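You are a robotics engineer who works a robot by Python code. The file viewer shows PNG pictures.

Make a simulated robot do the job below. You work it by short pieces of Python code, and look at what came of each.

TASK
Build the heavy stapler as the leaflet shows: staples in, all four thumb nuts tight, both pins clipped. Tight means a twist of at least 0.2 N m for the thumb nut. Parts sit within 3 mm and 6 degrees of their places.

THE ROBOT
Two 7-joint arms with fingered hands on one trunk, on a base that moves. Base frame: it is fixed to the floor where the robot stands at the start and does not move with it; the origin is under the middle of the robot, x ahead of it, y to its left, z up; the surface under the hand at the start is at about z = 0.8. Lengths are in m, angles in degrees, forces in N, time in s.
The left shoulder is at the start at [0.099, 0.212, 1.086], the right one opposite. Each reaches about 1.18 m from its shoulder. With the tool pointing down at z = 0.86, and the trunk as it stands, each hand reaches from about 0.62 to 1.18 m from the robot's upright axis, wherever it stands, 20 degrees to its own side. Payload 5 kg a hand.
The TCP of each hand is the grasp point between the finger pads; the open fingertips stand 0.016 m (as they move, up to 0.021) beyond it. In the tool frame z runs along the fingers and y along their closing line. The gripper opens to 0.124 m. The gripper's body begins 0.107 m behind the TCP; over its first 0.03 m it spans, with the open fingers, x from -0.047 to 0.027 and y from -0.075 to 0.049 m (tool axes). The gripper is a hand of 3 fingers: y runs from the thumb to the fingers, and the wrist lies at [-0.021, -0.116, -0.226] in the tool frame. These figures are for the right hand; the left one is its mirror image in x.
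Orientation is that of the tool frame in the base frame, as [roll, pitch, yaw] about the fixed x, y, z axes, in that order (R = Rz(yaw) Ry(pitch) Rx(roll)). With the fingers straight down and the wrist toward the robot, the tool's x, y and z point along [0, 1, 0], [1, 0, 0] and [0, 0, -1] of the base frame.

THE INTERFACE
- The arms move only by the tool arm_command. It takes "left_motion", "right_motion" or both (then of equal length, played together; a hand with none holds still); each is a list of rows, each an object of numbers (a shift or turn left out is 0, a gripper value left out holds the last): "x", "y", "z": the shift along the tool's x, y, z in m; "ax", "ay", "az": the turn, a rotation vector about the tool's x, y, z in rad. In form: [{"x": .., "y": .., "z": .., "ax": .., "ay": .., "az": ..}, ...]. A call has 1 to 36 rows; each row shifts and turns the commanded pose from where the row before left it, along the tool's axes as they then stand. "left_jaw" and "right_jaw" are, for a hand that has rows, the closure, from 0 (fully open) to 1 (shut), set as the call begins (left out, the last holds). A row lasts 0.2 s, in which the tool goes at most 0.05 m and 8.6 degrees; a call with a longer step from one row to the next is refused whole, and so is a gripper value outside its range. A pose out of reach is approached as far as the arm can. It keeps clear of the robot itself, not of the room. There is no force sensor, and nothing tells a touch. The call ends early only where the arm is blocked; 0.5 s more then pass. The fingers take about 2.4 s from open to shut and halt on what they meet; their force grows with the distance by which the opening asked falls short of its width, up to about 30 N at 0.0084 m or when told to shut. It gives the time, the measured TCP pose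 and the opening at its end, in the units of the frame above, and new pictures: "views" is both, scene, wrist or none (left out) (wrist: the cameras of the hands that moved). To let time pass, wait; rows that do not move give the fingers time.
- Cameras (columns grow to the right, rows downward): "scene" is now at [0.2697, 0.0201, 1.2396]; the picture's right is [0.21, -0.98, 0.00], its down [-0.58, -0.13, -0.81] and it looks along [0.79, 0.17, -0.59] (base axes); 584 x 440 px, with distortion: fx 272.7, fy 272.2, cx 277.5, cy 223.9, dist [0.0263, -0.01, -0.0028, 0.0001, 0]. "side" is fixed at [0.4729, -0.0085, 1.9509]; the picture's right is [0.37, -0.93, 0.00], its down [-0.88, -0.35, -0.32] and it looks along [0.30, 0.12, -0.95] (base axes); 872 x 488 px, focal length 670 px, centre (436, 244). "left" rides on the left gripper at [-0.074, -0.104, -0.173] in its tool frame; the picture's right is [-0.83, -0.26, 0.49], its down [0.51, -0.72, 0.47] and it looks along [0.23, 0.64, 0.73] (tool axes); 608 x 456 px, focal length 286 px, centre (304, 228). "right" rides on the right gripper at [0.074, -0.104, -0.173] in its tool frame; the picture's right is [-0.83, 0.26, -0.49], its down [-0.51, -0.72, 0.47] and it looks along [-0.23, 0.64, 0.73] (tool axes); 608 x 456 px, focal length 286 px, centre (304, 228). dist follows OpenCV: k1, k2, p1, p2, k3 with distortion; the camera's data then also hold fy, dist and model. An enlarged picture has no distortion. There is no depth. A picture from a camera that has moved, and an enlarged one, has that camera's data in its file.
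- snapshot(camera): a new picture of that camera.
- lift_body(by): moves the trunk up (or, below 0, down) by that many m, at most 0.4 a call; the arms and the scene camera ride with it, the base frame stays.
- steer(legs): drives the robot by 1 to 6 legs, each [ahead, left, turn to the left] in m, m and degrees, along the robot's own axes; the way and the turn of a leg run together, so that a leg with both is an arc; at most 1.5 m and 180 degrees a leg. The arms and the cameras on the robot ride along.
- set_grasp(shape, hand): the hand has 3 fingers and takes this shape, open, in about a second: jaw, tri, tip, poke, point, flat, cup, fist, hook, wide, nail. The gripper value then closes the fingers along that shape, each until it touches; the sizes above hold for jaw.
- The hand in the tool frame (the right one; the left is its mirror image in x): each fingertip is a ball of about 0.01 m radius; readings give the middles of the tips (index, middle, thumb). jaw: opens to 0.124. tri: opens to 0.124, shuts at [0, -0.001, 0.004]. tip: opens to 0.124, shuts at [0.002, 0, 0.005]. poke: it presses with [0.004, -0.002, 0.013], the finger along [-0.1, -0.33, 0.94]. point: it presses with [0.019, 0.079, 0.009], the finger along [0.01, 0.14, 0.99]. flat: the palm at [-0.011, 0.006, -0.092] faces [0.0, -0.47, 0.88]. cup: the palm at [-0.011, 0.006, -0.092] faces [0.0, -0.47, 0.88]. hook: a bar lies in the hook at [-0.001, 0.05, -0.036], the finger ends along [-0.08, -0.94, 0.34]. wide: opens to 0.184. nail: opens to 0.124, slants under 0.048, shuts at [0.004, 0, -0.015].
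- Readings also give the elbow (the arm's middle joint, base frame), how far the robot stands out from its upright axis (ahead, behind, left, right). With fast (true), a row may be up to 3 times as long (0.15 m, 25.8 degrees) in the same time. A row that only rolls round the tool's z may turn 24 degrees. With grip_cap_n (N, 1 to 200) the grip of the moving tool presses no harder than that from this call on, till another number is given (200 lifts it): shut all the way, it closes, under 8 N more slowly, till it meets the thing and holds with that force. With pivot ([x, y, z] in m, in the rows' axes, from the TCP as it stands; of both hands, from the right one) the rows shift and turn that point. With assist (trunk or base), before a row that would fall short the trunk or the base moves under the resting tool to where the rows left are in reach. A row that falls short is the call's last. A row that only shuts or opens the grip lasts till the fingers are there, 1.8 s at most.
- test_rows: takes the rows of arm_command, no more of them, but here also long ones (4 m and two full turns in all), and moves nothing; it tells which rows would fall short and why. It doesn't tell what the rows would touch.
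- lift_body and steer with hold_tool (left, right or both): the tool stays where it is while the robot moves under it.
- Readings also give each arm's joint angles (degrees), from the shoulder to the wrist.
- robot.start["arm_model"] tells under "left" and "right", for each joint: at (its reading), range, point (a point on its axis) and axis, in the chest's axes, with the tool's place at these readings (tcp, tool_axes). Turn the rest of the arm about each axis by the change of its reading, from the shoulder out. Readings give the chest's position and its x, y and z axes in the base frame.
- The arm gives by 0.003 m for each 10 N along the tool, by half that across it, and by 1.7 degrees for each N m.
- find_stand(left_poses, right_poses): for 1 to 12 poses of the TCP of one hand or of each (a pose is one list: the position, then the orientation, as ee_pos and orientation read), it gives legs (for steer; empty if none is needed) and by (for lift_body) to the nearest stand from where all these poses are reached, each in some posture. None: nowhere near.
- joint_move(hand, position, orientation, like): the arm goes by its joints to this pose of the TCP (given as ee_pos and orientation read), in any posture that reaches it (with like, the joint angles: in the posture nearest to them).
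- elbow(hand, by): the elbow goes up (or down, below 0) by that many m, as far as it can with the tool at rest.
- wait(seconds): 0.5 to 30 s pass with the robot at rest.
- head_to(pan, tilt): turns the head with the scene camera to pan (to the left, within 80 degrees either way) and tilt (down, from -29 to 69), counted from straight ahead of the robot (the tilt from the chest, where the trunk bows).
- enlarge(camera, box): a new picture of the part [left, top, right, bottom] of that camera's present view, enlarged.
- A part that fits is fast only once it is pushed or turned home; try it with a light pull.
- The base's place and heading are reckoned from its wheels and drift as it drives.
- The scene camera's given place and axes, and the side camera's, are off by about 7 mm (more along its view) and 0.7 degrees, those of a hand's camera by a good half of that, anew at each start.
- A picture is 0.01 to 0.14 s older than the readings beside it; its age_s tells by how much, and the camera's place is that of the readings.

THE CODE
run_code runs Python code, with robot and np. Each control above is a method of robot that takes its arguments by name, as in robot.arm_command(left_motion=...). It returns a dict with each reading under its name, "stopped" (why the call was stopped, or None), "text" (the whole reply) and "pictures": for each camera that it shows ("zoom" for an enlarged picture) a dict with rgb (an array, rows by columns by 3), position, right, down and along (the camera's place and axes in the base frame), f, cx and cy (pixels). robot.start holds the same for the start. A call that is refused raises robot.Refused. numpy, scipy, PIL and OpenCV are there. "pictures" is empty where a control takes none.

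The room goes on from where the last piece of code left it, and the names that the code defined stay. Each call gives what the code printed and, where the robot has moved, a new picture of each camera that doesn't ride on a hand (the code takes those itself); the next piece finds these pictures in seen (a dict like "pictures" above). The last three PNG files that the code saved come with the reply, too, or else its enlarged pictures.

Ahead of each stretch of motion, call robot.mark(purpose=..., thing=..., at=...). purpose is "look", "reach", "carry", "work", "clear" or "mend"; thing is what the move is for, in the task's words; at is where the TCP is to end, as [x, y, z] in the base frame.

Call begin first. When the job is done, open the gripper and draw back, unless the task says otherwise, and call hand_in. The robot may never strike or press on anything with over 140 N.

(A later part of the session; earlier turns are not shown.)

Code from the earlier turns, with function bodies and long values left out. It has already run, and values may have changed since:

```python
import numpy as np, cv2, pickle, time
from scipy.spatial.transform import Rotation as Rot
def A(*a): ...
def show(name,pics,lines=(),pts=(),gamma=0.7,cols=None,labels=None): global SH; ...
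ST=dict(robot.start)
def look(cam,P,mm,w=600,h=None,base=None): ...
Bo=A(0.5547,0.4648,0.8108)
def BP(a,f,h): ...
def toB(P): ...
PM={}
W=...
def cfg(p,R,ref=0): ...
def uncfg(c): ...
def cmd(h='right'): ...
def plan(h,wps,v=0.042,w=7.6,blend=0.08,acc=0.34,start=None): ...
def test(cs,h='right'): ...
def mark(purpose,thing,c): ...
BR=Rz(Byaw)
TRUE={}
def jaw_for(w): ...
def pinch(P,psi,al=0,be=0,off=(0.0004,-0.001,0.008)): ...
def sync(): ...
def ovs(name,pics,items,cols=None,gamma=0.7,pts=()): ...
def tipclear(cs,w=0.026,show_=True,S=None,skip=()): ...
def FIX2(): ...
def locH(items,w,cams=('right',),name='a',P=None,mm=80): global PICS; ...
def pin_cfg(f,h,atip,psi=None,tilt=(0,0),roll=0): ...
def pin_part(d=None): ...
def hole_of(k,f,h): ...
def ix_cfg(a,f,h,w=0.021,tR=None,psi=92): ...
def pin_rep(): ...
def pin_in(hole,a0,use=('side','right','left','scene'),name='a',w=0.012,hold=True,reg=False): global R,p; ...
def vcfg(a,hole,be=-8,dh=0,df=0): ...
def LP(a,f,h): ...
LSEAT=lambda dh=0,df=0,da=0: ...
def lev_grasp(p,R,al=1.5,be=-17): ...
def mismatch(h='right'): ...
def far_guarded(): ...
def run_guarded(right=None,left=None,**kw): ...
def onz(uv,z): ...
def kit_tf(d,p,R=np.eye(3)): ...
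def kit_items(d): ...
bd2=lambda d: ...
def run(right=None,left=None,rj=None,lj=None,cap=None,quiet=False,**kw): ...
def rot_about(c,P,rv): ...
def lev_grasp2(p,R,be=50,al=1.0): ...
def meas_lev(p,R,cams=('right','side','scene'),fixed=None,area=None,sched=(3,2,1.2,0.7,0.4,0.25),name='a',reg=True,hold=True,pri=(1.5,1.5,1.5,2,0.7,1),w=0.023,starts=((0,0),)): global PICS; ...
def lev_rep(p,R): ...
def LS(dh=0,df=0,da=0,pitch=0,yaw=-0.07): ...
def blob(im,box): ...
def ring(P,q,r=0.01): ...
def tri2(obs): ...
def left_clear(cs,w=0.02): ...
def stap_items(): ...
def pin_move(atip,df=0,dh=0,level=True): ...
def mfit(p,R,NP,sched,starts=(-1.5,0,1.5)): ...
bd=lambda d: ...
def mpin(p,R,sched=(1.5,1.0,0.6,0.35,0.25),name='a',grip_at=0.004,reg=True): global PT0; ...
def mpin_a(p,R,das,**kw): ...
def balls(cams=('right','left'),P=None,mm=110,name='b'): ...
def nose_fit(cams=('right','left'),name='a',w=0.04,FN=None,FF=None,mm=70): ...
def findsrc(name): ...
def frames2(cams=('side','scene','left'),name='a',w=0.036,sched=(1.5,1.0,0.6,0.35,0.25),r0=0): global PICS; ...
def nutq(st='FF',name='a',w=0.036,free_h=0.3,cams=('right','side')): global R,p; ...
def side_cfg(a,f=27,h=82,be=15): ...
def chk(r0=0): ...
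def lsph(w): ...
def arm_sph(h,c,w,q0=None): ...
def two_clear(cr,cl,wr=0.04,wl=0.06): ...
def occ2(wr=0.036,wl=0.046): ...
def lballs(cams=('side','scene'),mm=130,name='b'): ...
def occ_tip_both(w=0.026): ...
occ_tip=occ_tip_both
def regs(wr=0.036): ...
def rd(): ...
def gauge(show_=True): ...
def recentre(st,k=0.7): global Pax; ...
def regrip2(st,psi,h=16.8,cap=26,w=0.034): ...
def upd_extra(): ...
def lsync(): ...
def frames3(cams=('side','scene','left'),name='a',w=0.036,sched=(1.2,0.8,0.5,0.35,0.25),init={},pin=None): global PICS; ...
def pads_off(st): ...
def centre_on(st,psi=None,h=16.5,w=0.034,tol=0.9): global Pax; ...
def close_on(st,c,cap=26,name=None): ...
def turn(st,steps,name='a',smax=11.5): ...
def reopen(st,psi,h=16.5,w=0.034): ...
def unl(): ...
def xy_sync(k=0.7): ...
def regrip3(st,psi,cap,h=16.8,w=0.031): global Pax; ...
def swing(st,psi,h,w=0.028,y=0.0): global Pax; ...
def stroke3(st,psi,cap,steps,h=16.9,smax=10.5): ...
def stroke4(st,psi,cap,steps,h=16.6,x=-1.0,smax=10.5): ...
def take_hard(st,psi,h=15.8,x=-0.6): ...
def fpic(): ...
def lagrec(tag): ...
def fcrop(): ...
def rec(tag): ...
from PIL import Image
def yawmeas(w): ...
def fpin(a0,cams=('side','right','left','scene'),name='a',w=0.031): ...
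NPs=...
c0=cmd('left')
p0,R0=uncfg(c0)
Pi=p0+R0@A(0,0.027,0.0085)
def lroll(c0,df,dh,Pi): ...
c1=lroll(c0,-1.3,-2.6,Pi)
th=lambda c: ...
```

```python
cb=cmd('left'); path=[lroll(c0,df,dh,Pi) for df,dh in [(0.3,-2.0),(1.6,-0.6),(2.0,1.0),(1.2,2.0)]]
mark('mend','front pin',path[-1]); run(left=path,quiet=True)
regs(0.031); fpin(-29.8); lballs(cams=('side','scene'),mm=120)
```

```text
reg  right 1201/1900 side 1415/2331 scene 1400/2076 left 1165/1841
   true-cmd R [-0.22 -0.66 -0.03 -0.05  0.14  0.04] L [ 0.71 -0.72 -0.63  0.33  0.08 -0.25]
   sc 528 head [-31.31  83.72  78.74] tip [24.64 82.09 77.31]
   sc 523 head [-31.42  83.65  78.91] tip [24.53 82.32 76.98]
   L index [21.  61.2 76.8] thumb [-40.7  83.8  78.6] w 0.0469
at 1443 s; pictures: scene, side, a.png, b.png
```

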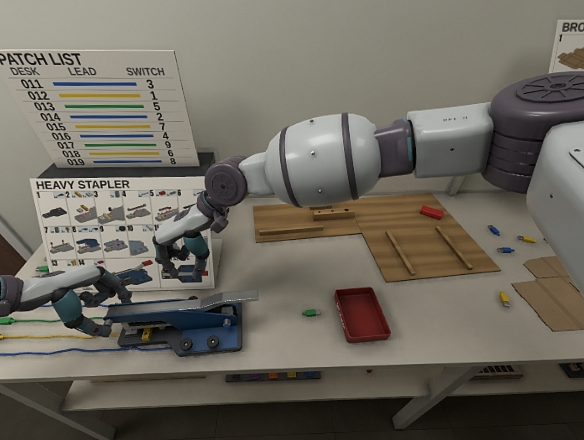

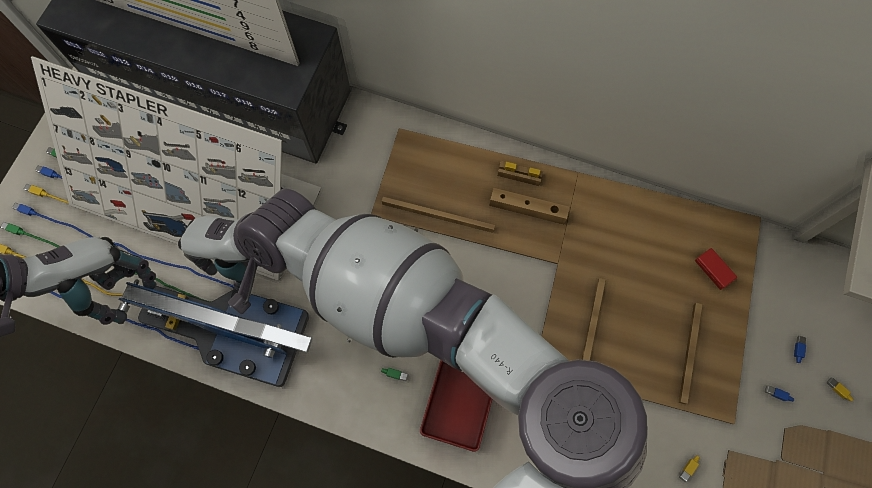

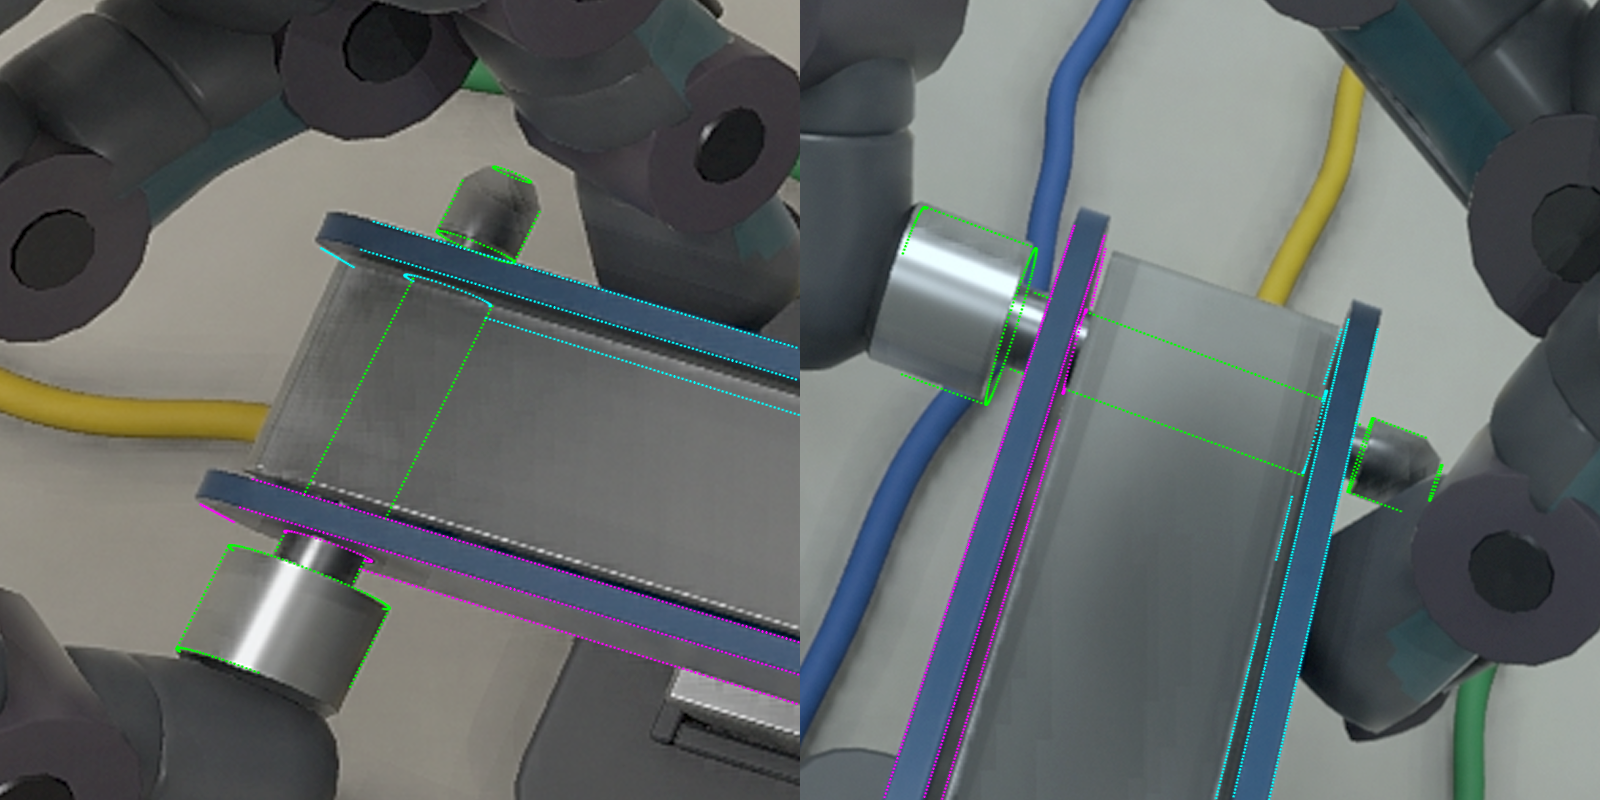

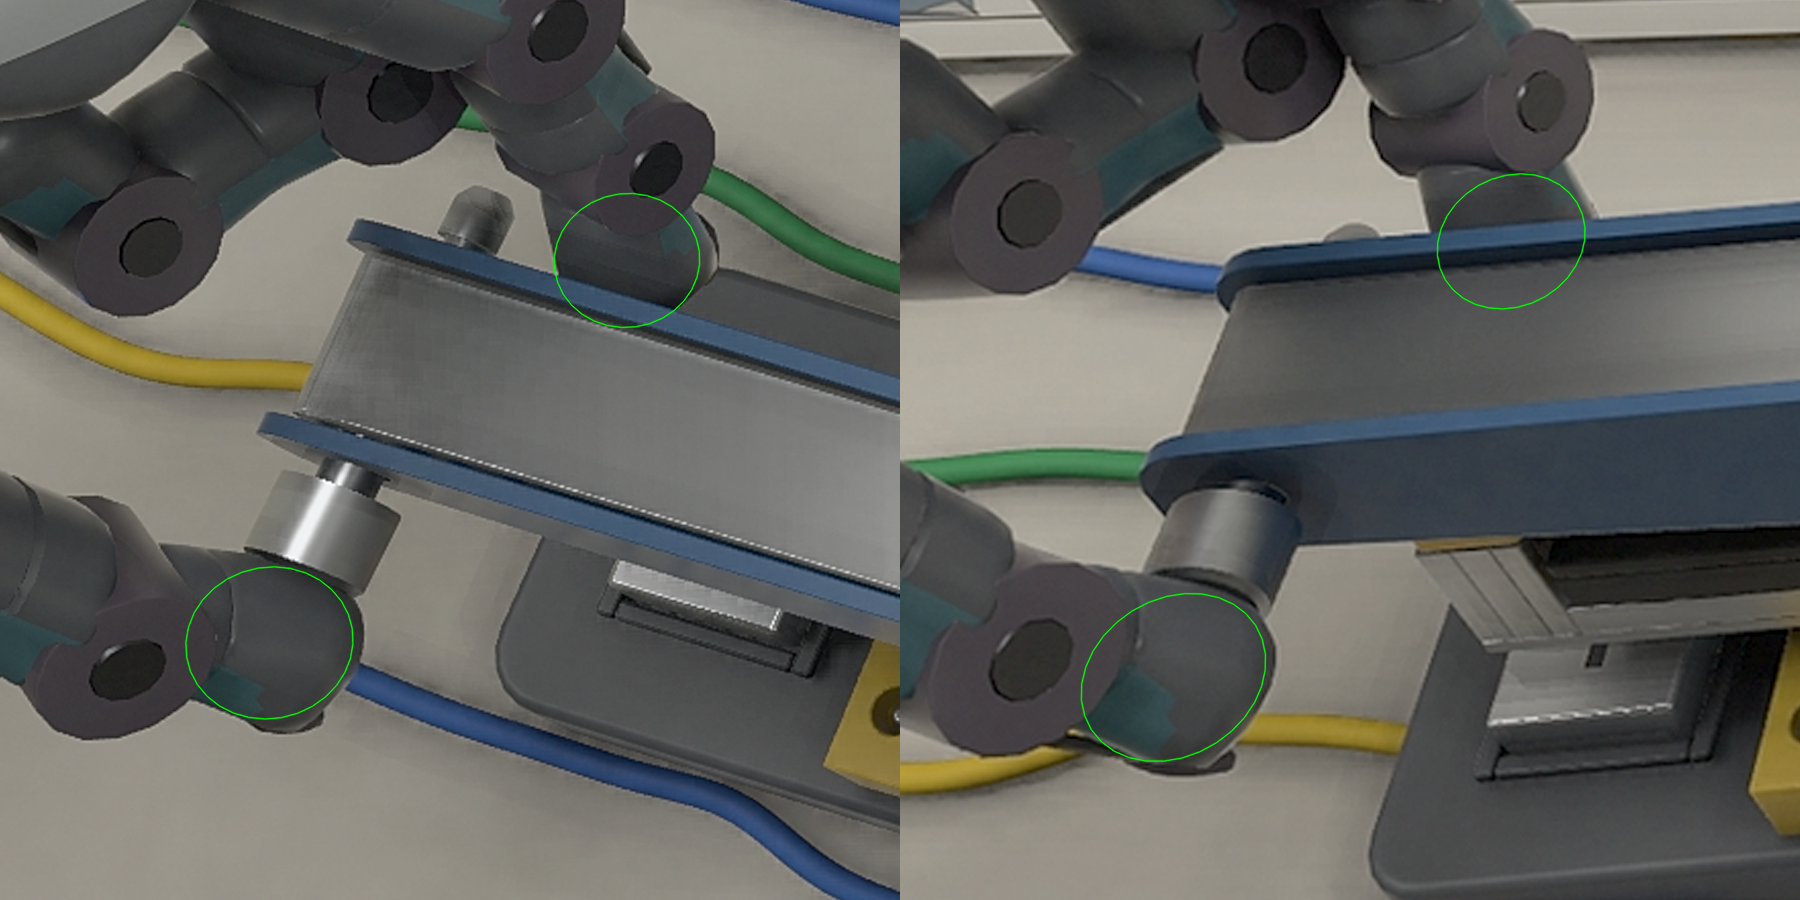

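```python
from scipy.ndimage import map_coordinates
def rect(q,a0,a1,f0,f1,h,s=25):
    aa=np.arange(a0,a1,1/s); ff=np.arange(f1,f0,-1/s); G=np.stack(np.meshgrid(aa,ff),-1).reshape(-1,2)
    P=Bo+(np.c_[G,np.full(len(G),h)]*1e-3)@BR.T; uv=q.proj(P)
    return np.stack([map_coordinates(q.rgb[...,k].astype(float),[uv[:,1],uv[:,0]],order=1) for k in range(3)],-1).reshape(len(ff),len(aa),3).astype(np.uint8)
import cv2
def gridim(im,a0,f1,s,step=5):
    im=im.copy(); H,Wd=im.shape[:2]
    for a in range(int(np.ceil(a0/step))*step,int(a0+Wd/s)+1,step):
        x=int((a-a0)*s); im[::6,min(x,Wd-1)]=(255,255,0); cv2.putText(im,str(a),(x+2,12),0,0.4,(255,255,0),1)
    for f in range(int(f1//step)*step,int(f1-H/s)-1,-step):
        y=int((f1-f)*s)
        if y<H: im[y,::6]=(255,255,0); cv2.putText(im,str(f),(2,y-2),0,0.4,(255,255,0),1)
    return im
ims=[]
for cam in('side','right'):
    q=look(cam,BP(-3,85,84),75,1500)
    ims.append(gridim(rect(q,-36,30,70,102,88,25),-36,102,25))
Image.fromarray(np.vstack(ims)).save('a.png')
```

```text
at 1443 s; pictures: a.png
```

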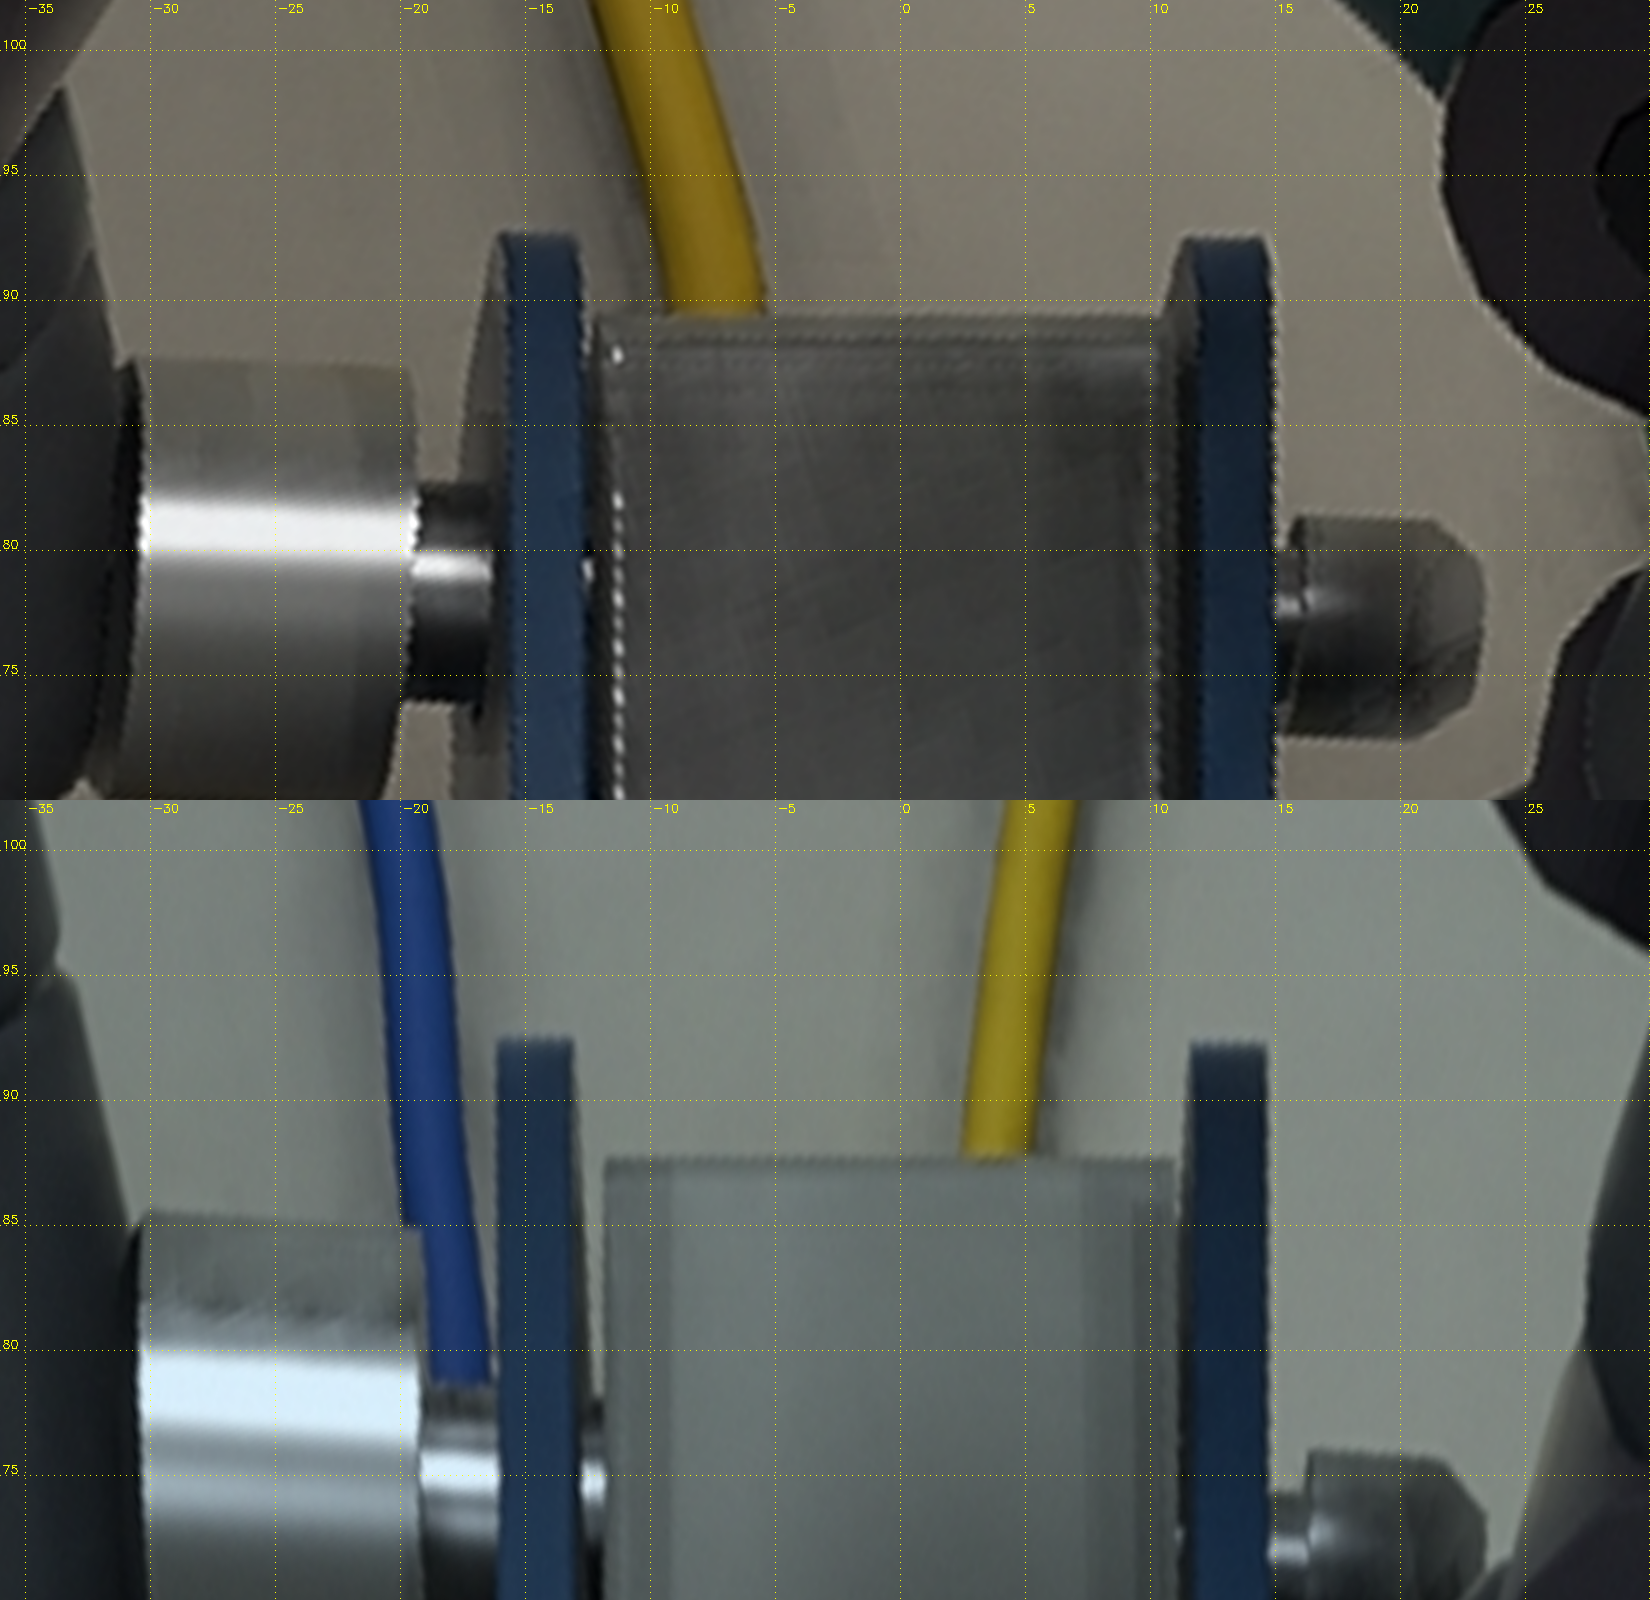

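```python
path=[lroll(c0,df,dh,Pi) for df,dh in [(1.0,1.0),(0.8,0.0),(0.6,-1.0),(0.5,-2.0)]]
mark('mend','front pin',path[-1]); run(left=path,lj=jaw_for(0.034),cap=18,quiet=True)
regs(0.031); fpin(-29.8); lballs(cams=('side','scene'),mm=120)
```

```text
reg  right 1190/1898 side 1331/2334 scene 1397/2076 left 1219/1796
   true-cmd R [-0.34 -0.49 -0.04  0.01  0.11  0.06] L [ 0.94 -0.64 -0.04  0.84 -0.11 -0.3 ]
   sc 542 head [-31.66  82.51  77.72] tip [24.34 82.84 77.13]
   sc 532 head [-31.24  82.88  76.96] tip [24.76 82.59 77.65]
   L index [21.3 61.9 77.4] thumb [-40.8  80.8  74.8] w 0.0431
at 1476 s; pictures: scene, side, a.png, b.png
```

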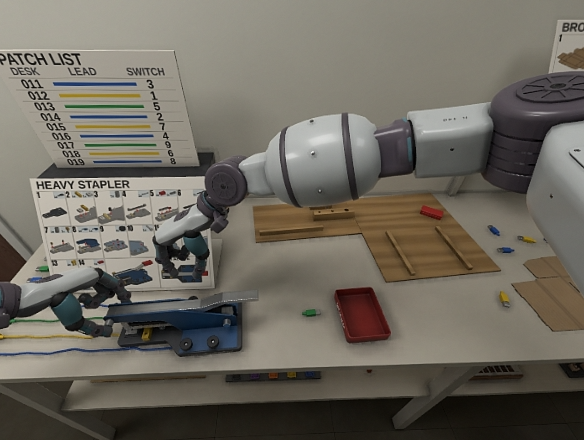

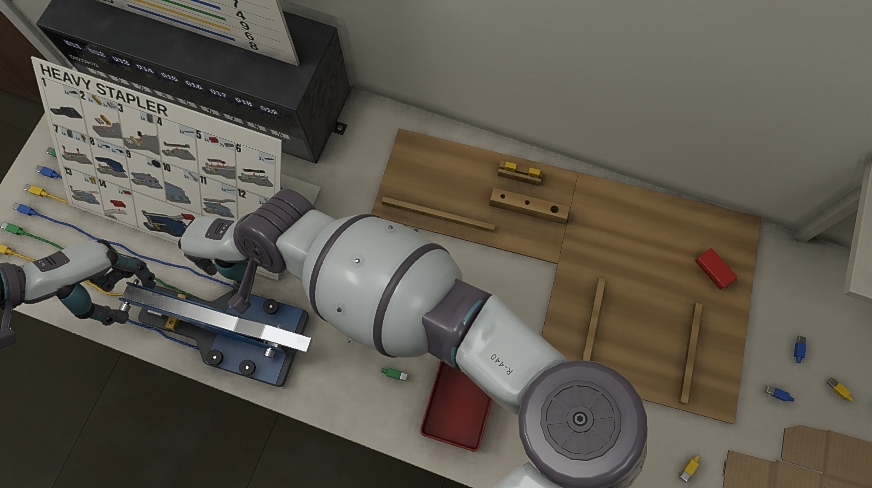

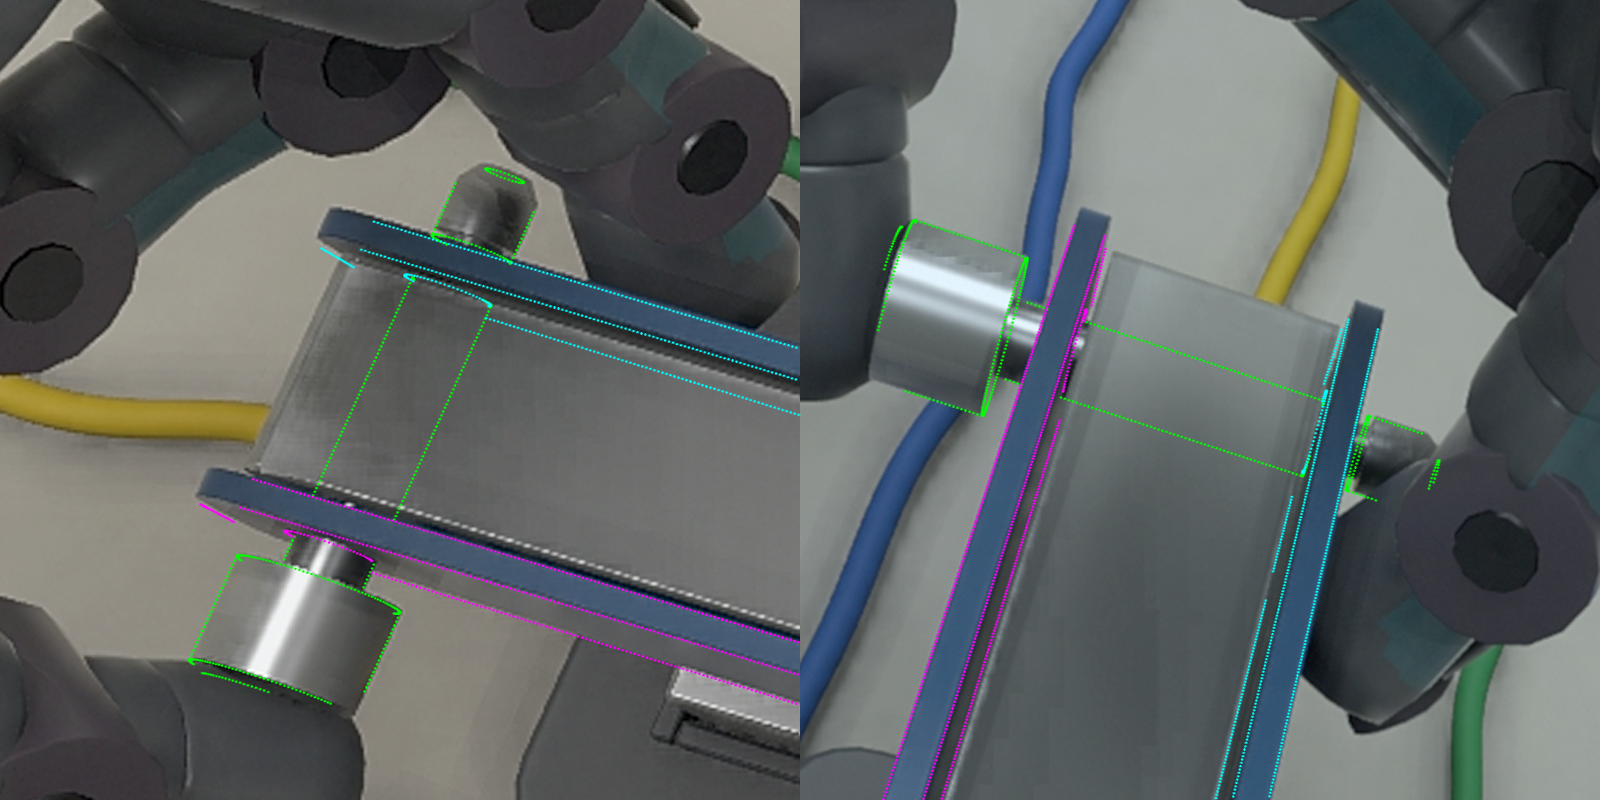

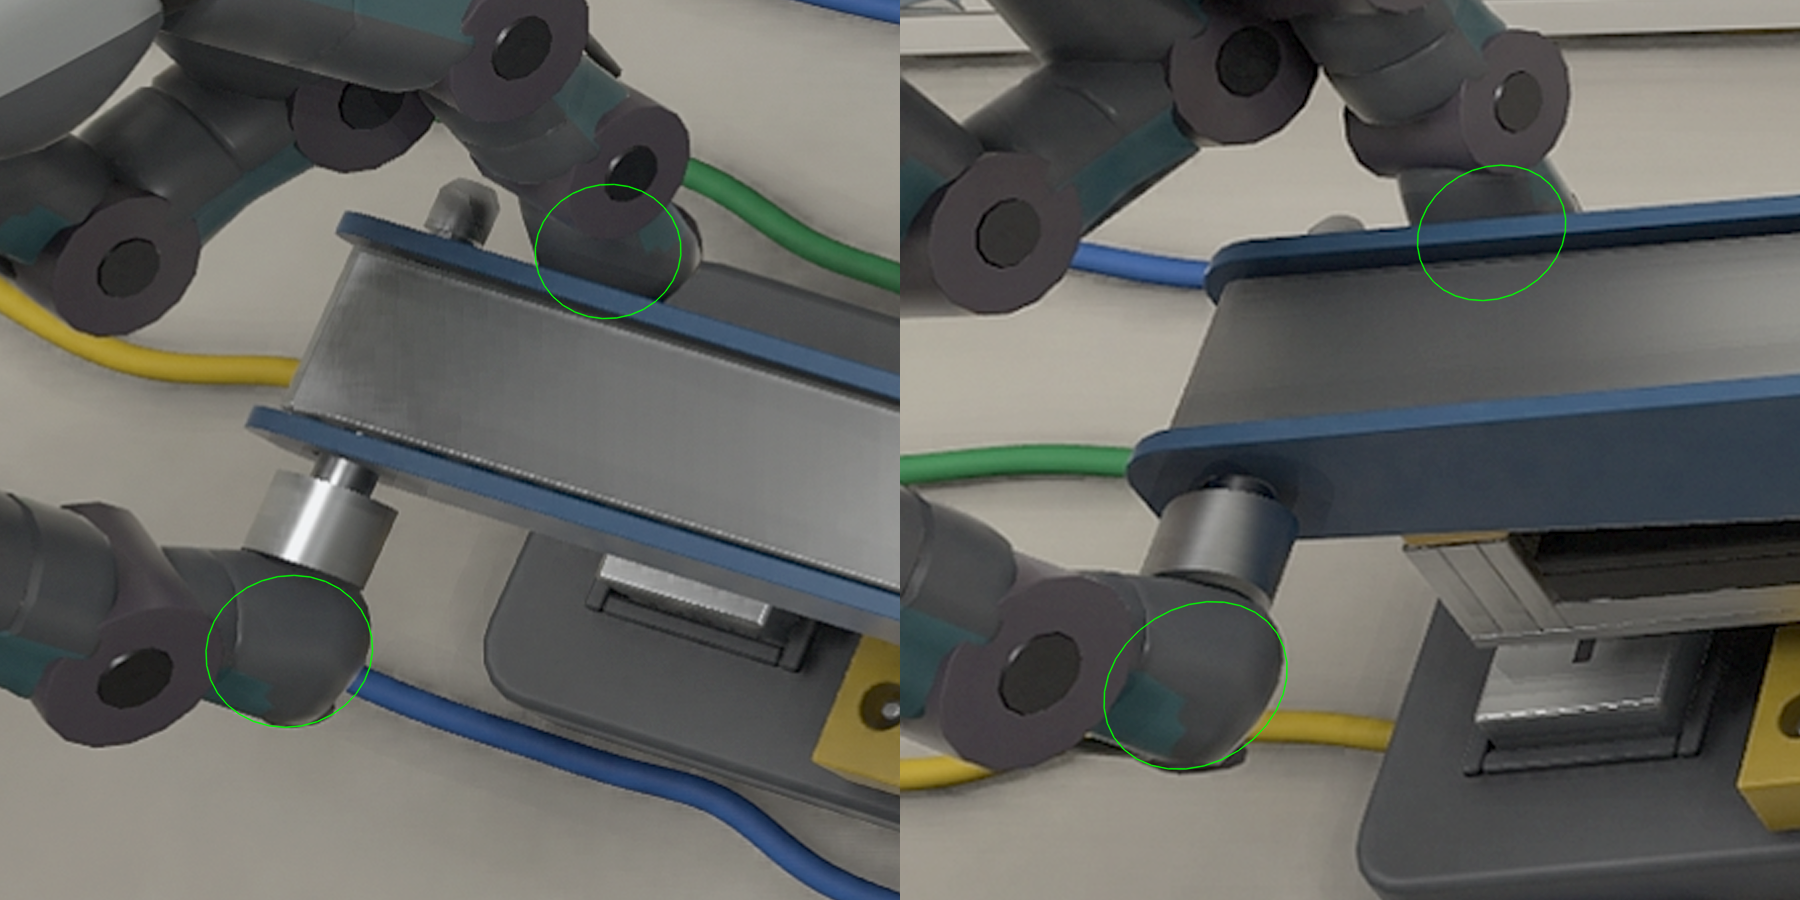

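```python
print(findsrc('tip_spheres')); print(findsrc('plan'))
NAIL=A(0.0006,0.0002,0.0215)
hv=pinch(BP(0,-185,113),86,1,3,off=NAIL); w1=pinch(BP(38,-125,126),85,1,7,off=NAIL)
cs=plan('right',[w1,hv],v=[0.03,0.018],blend=[0.02]); 
bb=tipclear(cs,0.031,show_=False); print({k:v for k,v in bb.items() if v[0]<30},len(cs),two_clear(cs,[cmd('left')],0.035,0.054)); print(test(cs,'right')['text'])
```

```text
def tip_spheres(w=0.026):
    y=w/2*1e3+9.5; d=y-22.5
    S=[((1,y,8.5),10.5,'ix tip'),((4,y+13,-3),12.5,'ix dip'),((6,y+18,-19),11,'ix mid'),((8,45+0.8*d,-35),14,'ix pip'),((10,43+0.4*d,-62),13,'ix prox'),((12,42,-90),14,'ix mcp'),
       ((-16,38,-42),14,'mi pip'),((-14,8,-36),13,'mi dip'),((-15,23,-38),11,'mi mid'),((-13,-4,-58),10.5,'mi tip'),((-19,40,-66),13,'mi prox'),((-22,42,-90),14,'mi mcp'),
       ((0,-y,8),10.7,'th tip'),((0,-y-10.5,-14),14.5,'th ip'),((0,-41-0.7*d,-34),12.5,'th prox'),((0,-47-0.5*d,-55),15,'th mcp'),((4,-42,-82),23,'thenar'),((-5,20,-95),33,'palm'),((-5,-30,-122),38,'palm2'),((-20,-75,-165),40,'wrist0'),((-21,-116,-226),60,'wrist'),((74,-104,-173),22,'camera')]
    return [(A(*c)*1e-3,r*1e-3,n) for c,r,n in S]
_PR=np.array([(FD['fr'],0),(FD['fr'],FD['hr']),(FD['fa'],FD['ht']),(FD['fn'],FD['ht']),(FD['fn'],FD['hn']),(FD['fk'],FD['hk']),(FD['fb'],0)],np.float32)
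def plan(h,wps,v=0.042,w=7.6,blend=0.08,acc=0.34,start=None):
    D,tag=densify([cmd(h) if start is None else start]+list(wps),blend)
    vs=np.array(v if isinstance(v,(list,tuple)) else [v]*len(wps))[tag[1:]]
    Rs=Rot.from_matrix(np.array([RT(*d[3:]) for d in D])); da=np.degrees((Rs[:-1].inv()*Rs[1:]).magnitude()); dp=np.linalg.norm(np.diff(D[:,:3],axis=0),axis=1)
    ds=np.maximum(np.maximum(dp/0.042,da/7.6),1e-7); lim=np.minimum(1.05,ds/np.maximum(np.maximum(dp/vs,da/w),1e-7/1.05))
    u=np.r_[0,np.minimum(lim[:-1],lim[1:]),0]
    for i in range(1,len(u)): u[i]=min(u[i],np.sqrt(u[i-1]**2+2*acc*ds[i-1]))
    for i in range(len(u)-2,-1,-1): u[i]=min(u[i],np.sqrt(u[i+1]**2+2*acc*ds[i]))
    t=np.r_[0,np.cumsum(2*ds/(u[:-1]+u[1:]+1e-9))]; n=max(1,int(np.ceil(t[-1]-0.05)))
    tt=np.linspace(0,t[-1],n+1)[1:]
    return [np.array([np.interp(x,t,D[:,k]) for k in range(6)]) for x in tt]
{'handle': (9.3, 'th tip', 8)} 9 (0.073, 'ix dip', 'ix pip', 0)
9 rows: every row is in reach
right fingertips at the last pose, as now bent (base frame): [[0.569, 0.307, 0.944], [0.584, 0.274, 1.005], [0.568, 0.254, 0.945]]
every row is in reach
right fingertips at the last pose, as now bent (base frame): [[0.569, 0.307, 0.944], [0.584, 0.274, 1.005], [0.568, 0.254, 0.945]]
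at 1478 s; pictures: scene, side
```

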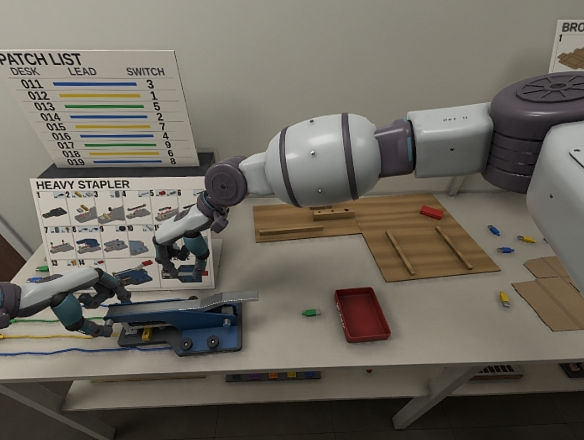

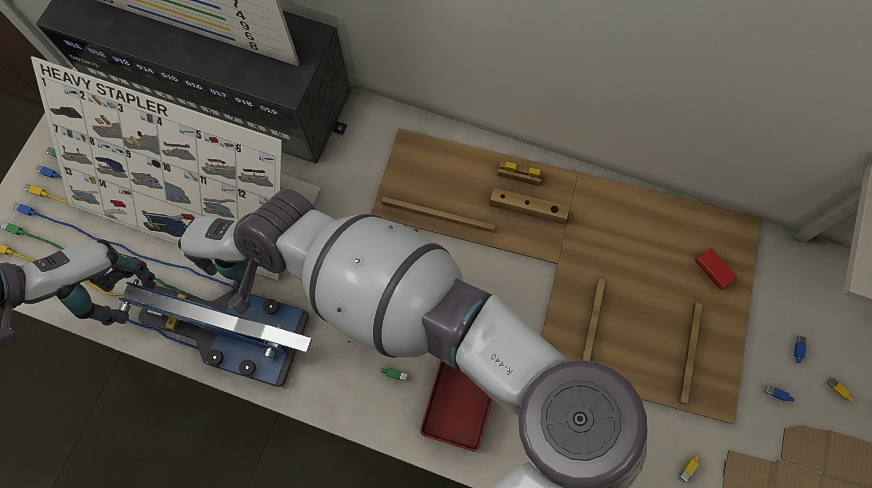

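```python
cl=cmd('left'); l1=lroll(c0,1.2,-0.8,Pi); ls=[cl+(l1-cl)*min(1,(k+1)/4) for k in range(len(cs))]
mark('mend','lever',hv); run(right=cs,left=ls,rj=1.0,lj=jaw_for(0.040),cap=6)
regs(0.003); print(np.round(toB(TRUE['right'][0]+TRUE['right'][1]@NAIL),1),np.round(np.array(ST['right_fingertips'])*1e3,1).tolist(),ST['left_gripper_width'])
g,q=gauge()
show('a',[look('side',BP(0,75,80),110,800),look('scene',BP(0,-185,108),110,800)])
```

```text
right at [0.5733 0.2795 0.9452] [86.   0.8  2.6] err mm/deg [-0.3 -0.3 -0.  -0.  -0.2 -0.4] w 0.0000 q [ 126   33 -115  118   97  -31   -7] elb [ 0.51 -0.24  1.33] t 1481.3
left at [0.5426 0.5361 0.893 ] [-14.7   2.  -22.1] err mm/deg [ 0.7 -3.8 -1.8  0.4  0.3 -0.3] w 0.0440 q [ 14  34  22 128  66 -84   5] elb [0.06 0.69 0.88] t 1481.3
   reg  right 1220/1848 side 964/1722 scene 1346/2031 left 1194/1769
   true-cmd R [ 1.23 -0.03  0.53  0.17 -0.04 -0.15] L [ 0.24 -1.29 -0.69  0.49 -0.15 -0.29]
[   1.3 -185.2  113.5] [[3.8, 6.2, 4.7], [-12.7, -4.4, -59.6], [-0.3, -10.4, 3.4]] 0.044
   gauge near-inner/far-outer: nose -10.27 14.86 | mid -12.50 14.97 | back -12.36 15.00
at 1481 s; pictures: scene, side, a.png
```

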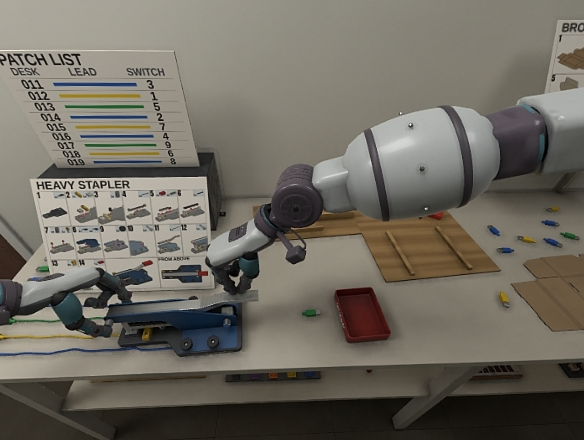

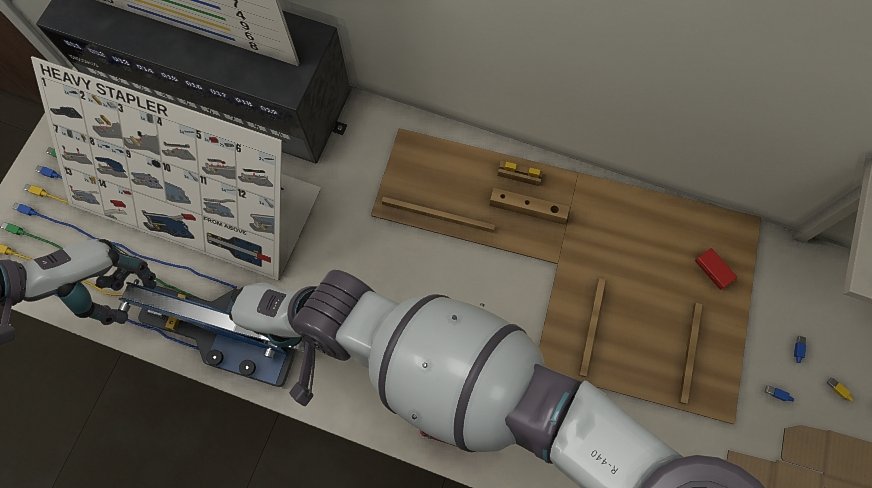

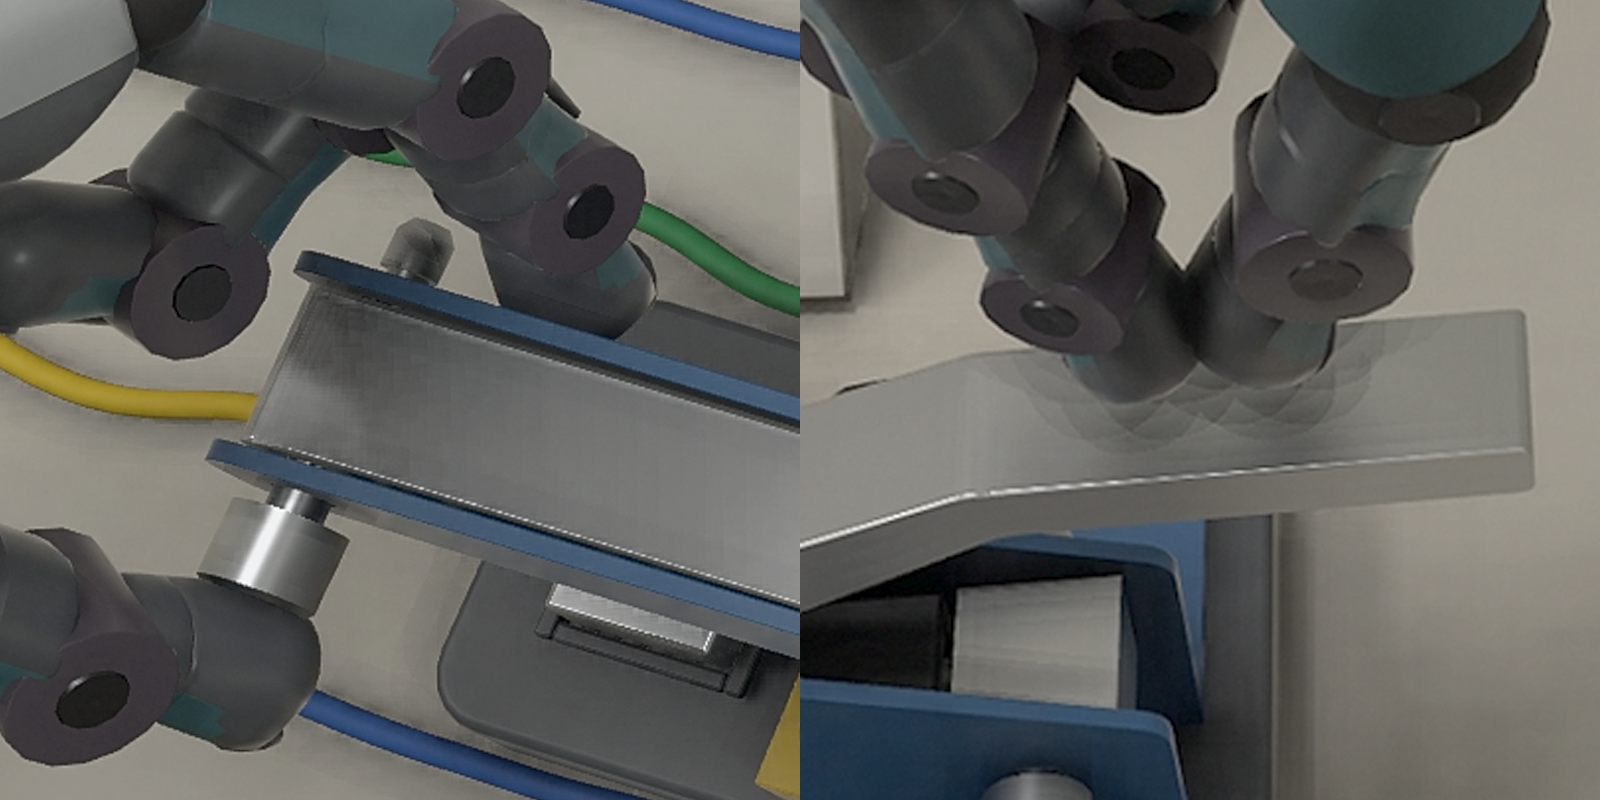

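```python
sync(); hs=[110.5,107.5,105.8,104.8,104.0,103.3,102.8]
cs=[pinch(BP(0,-185,h),86,1,3,off=NAIL) for h in hs]
mark('mend','lever',cs[-1]); run(right=cs,quiet=True)
regs(0.003); print(np.round(toB(TRUE['right'][0]+TRUE['right'][1]@NAIL),1),ST['left_gripper_width'])
fpin(-29.8,w=0.003,cams=('side','scene','left'))
q=look('scene',BP(0,-185,100),110,800); ovs('b',[q,look('side',BP(0,75,80),110,800)],stap_items()[::-1],cols=2)
```

```text
reg  right 1162/1835 side 950/1746 scene 1292/2021 left 1137/1760
   true-cmd R [ 0.46  0.44  0.91  0.19 -0.07 -0.1 ] L [-0.14 -1.41 -0.43  0.66 -0.18 -0.2 ]
[   0.5 -184.6  103.7] 0.0429
   sc 477 head [-31.1   83.02  78.04] tip [24.89 82.54 77.31]
   sc 465 head [-31.13  83.05  78.  ] tip [24.87 82.67 77.07]
at 1483 s; pictures: scene, side, a.png, b.png
```

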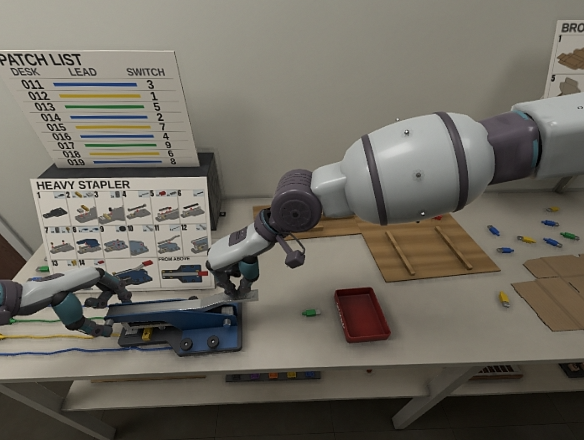

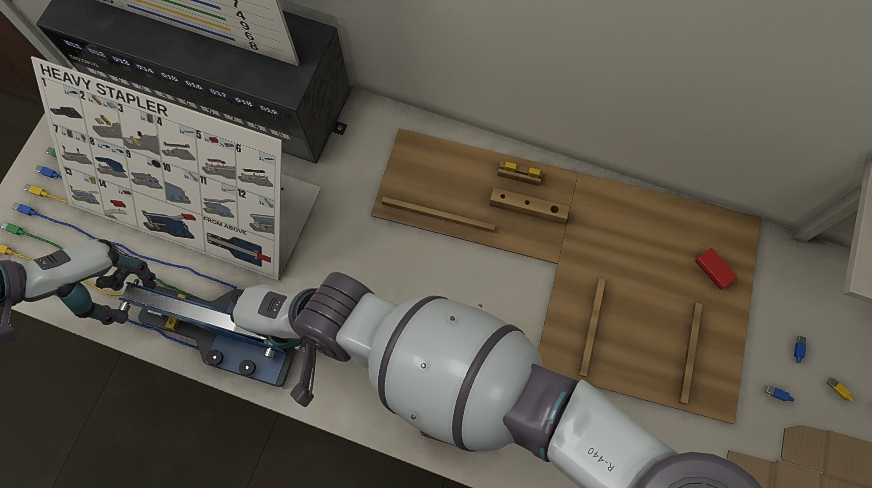

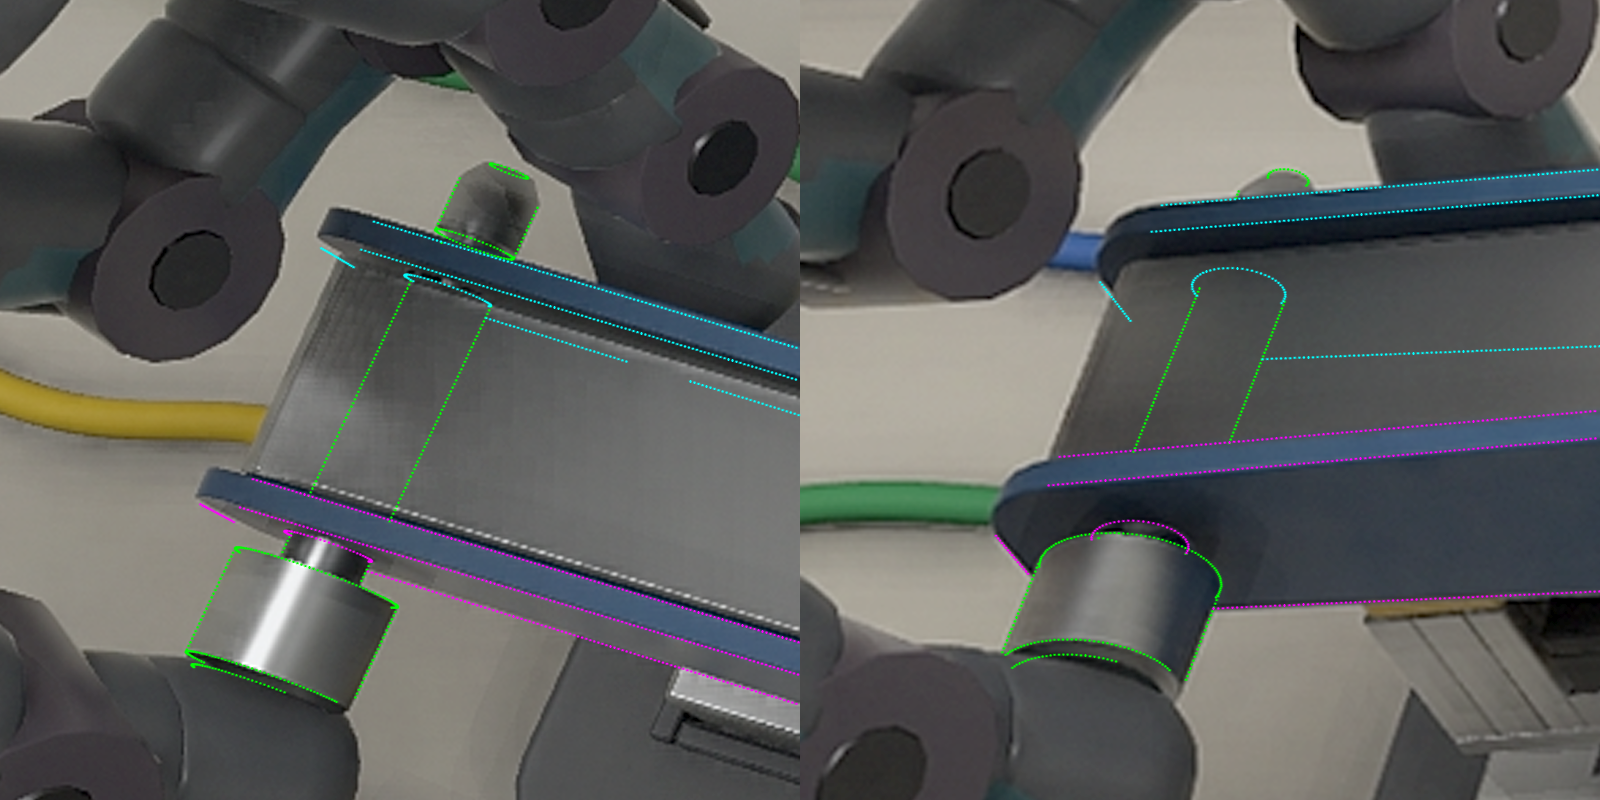

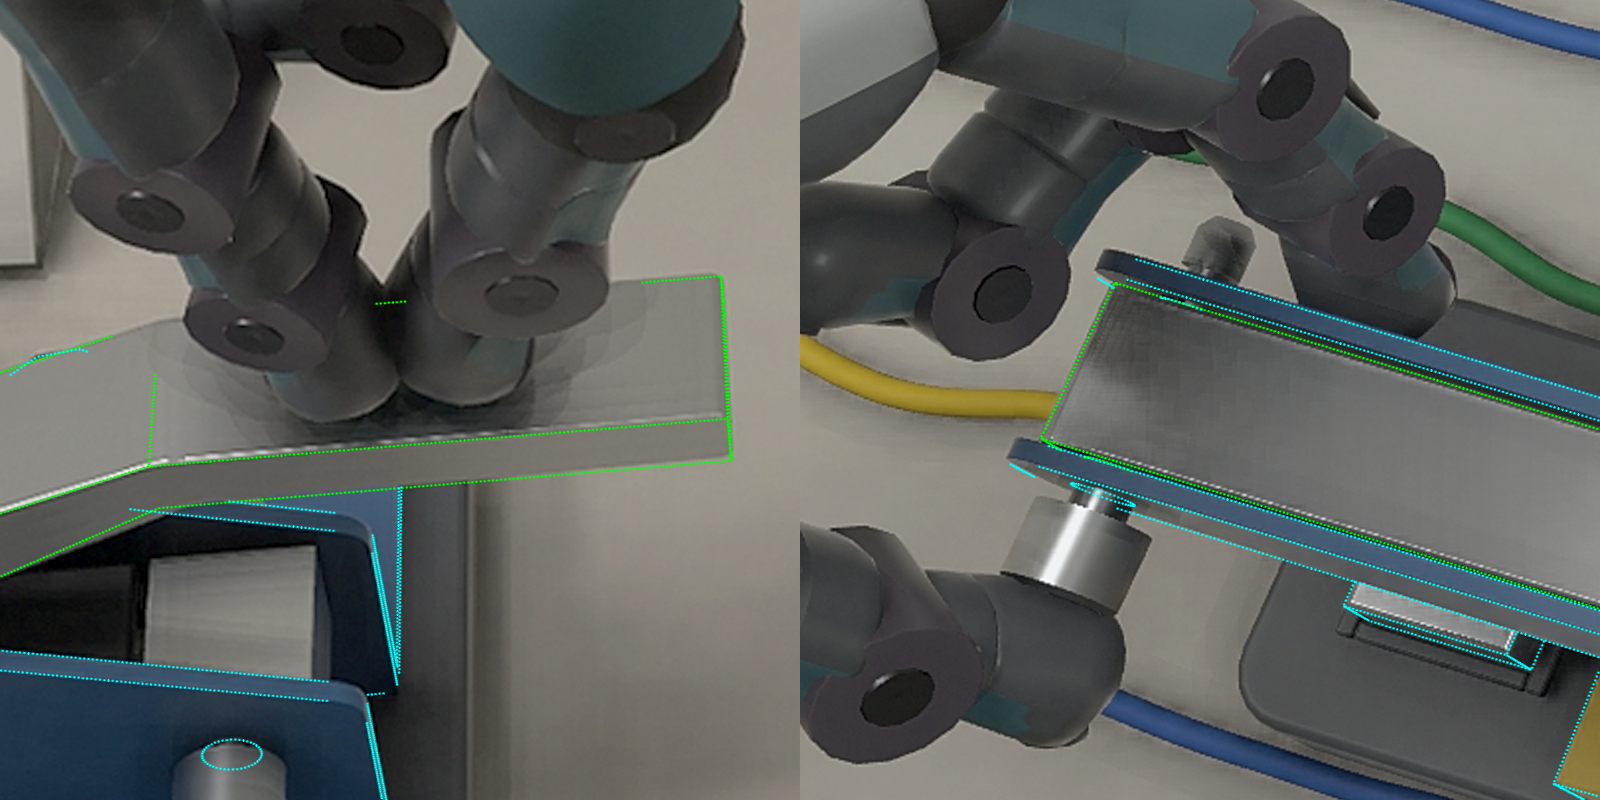

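```python
cs=[pinch(BP(0,-185,h),86,1,3,off=NAIL) for h in (102.0,101.2,100.4,99.7)]
mark('mend','lever',cs[-1]); run(right=cs,quiet=True)
regs(0.003); print(np.round(toB(TRUE['right'][0]+TRUE['right'][1]@NAIL),1),ST['left_gripper_width'])
fpin(-29.8,w=0.003,cams=('side','scene','left'))
q=look('scene',BP(0,-185,100),110,800); ovs('b',[q,look('left',BP(-10,65,75),80,800)],stap_items()[::-1],cols=2)
```

```text
reg  right 1352/1831 side 955/1754 scene 1332/2020 left 1217/1765
   true-cmd R [-0.63  0.07  4.66  0.17 -0.37 -0.23] L [ 0.14 -1.2   0.66  0.77 -0.26 -0.08]
[  -0.6 -185.   104.4] 0.039
   sc 571 head [-27.39  83.24  76.83] tip [28.59 82.82 78.41]
   sc 445 head [-28.02  82.93  77.46] tip [27.97 83.79 76.38]
at 1484 s; pictures: scene, side, a.png, b.png
```

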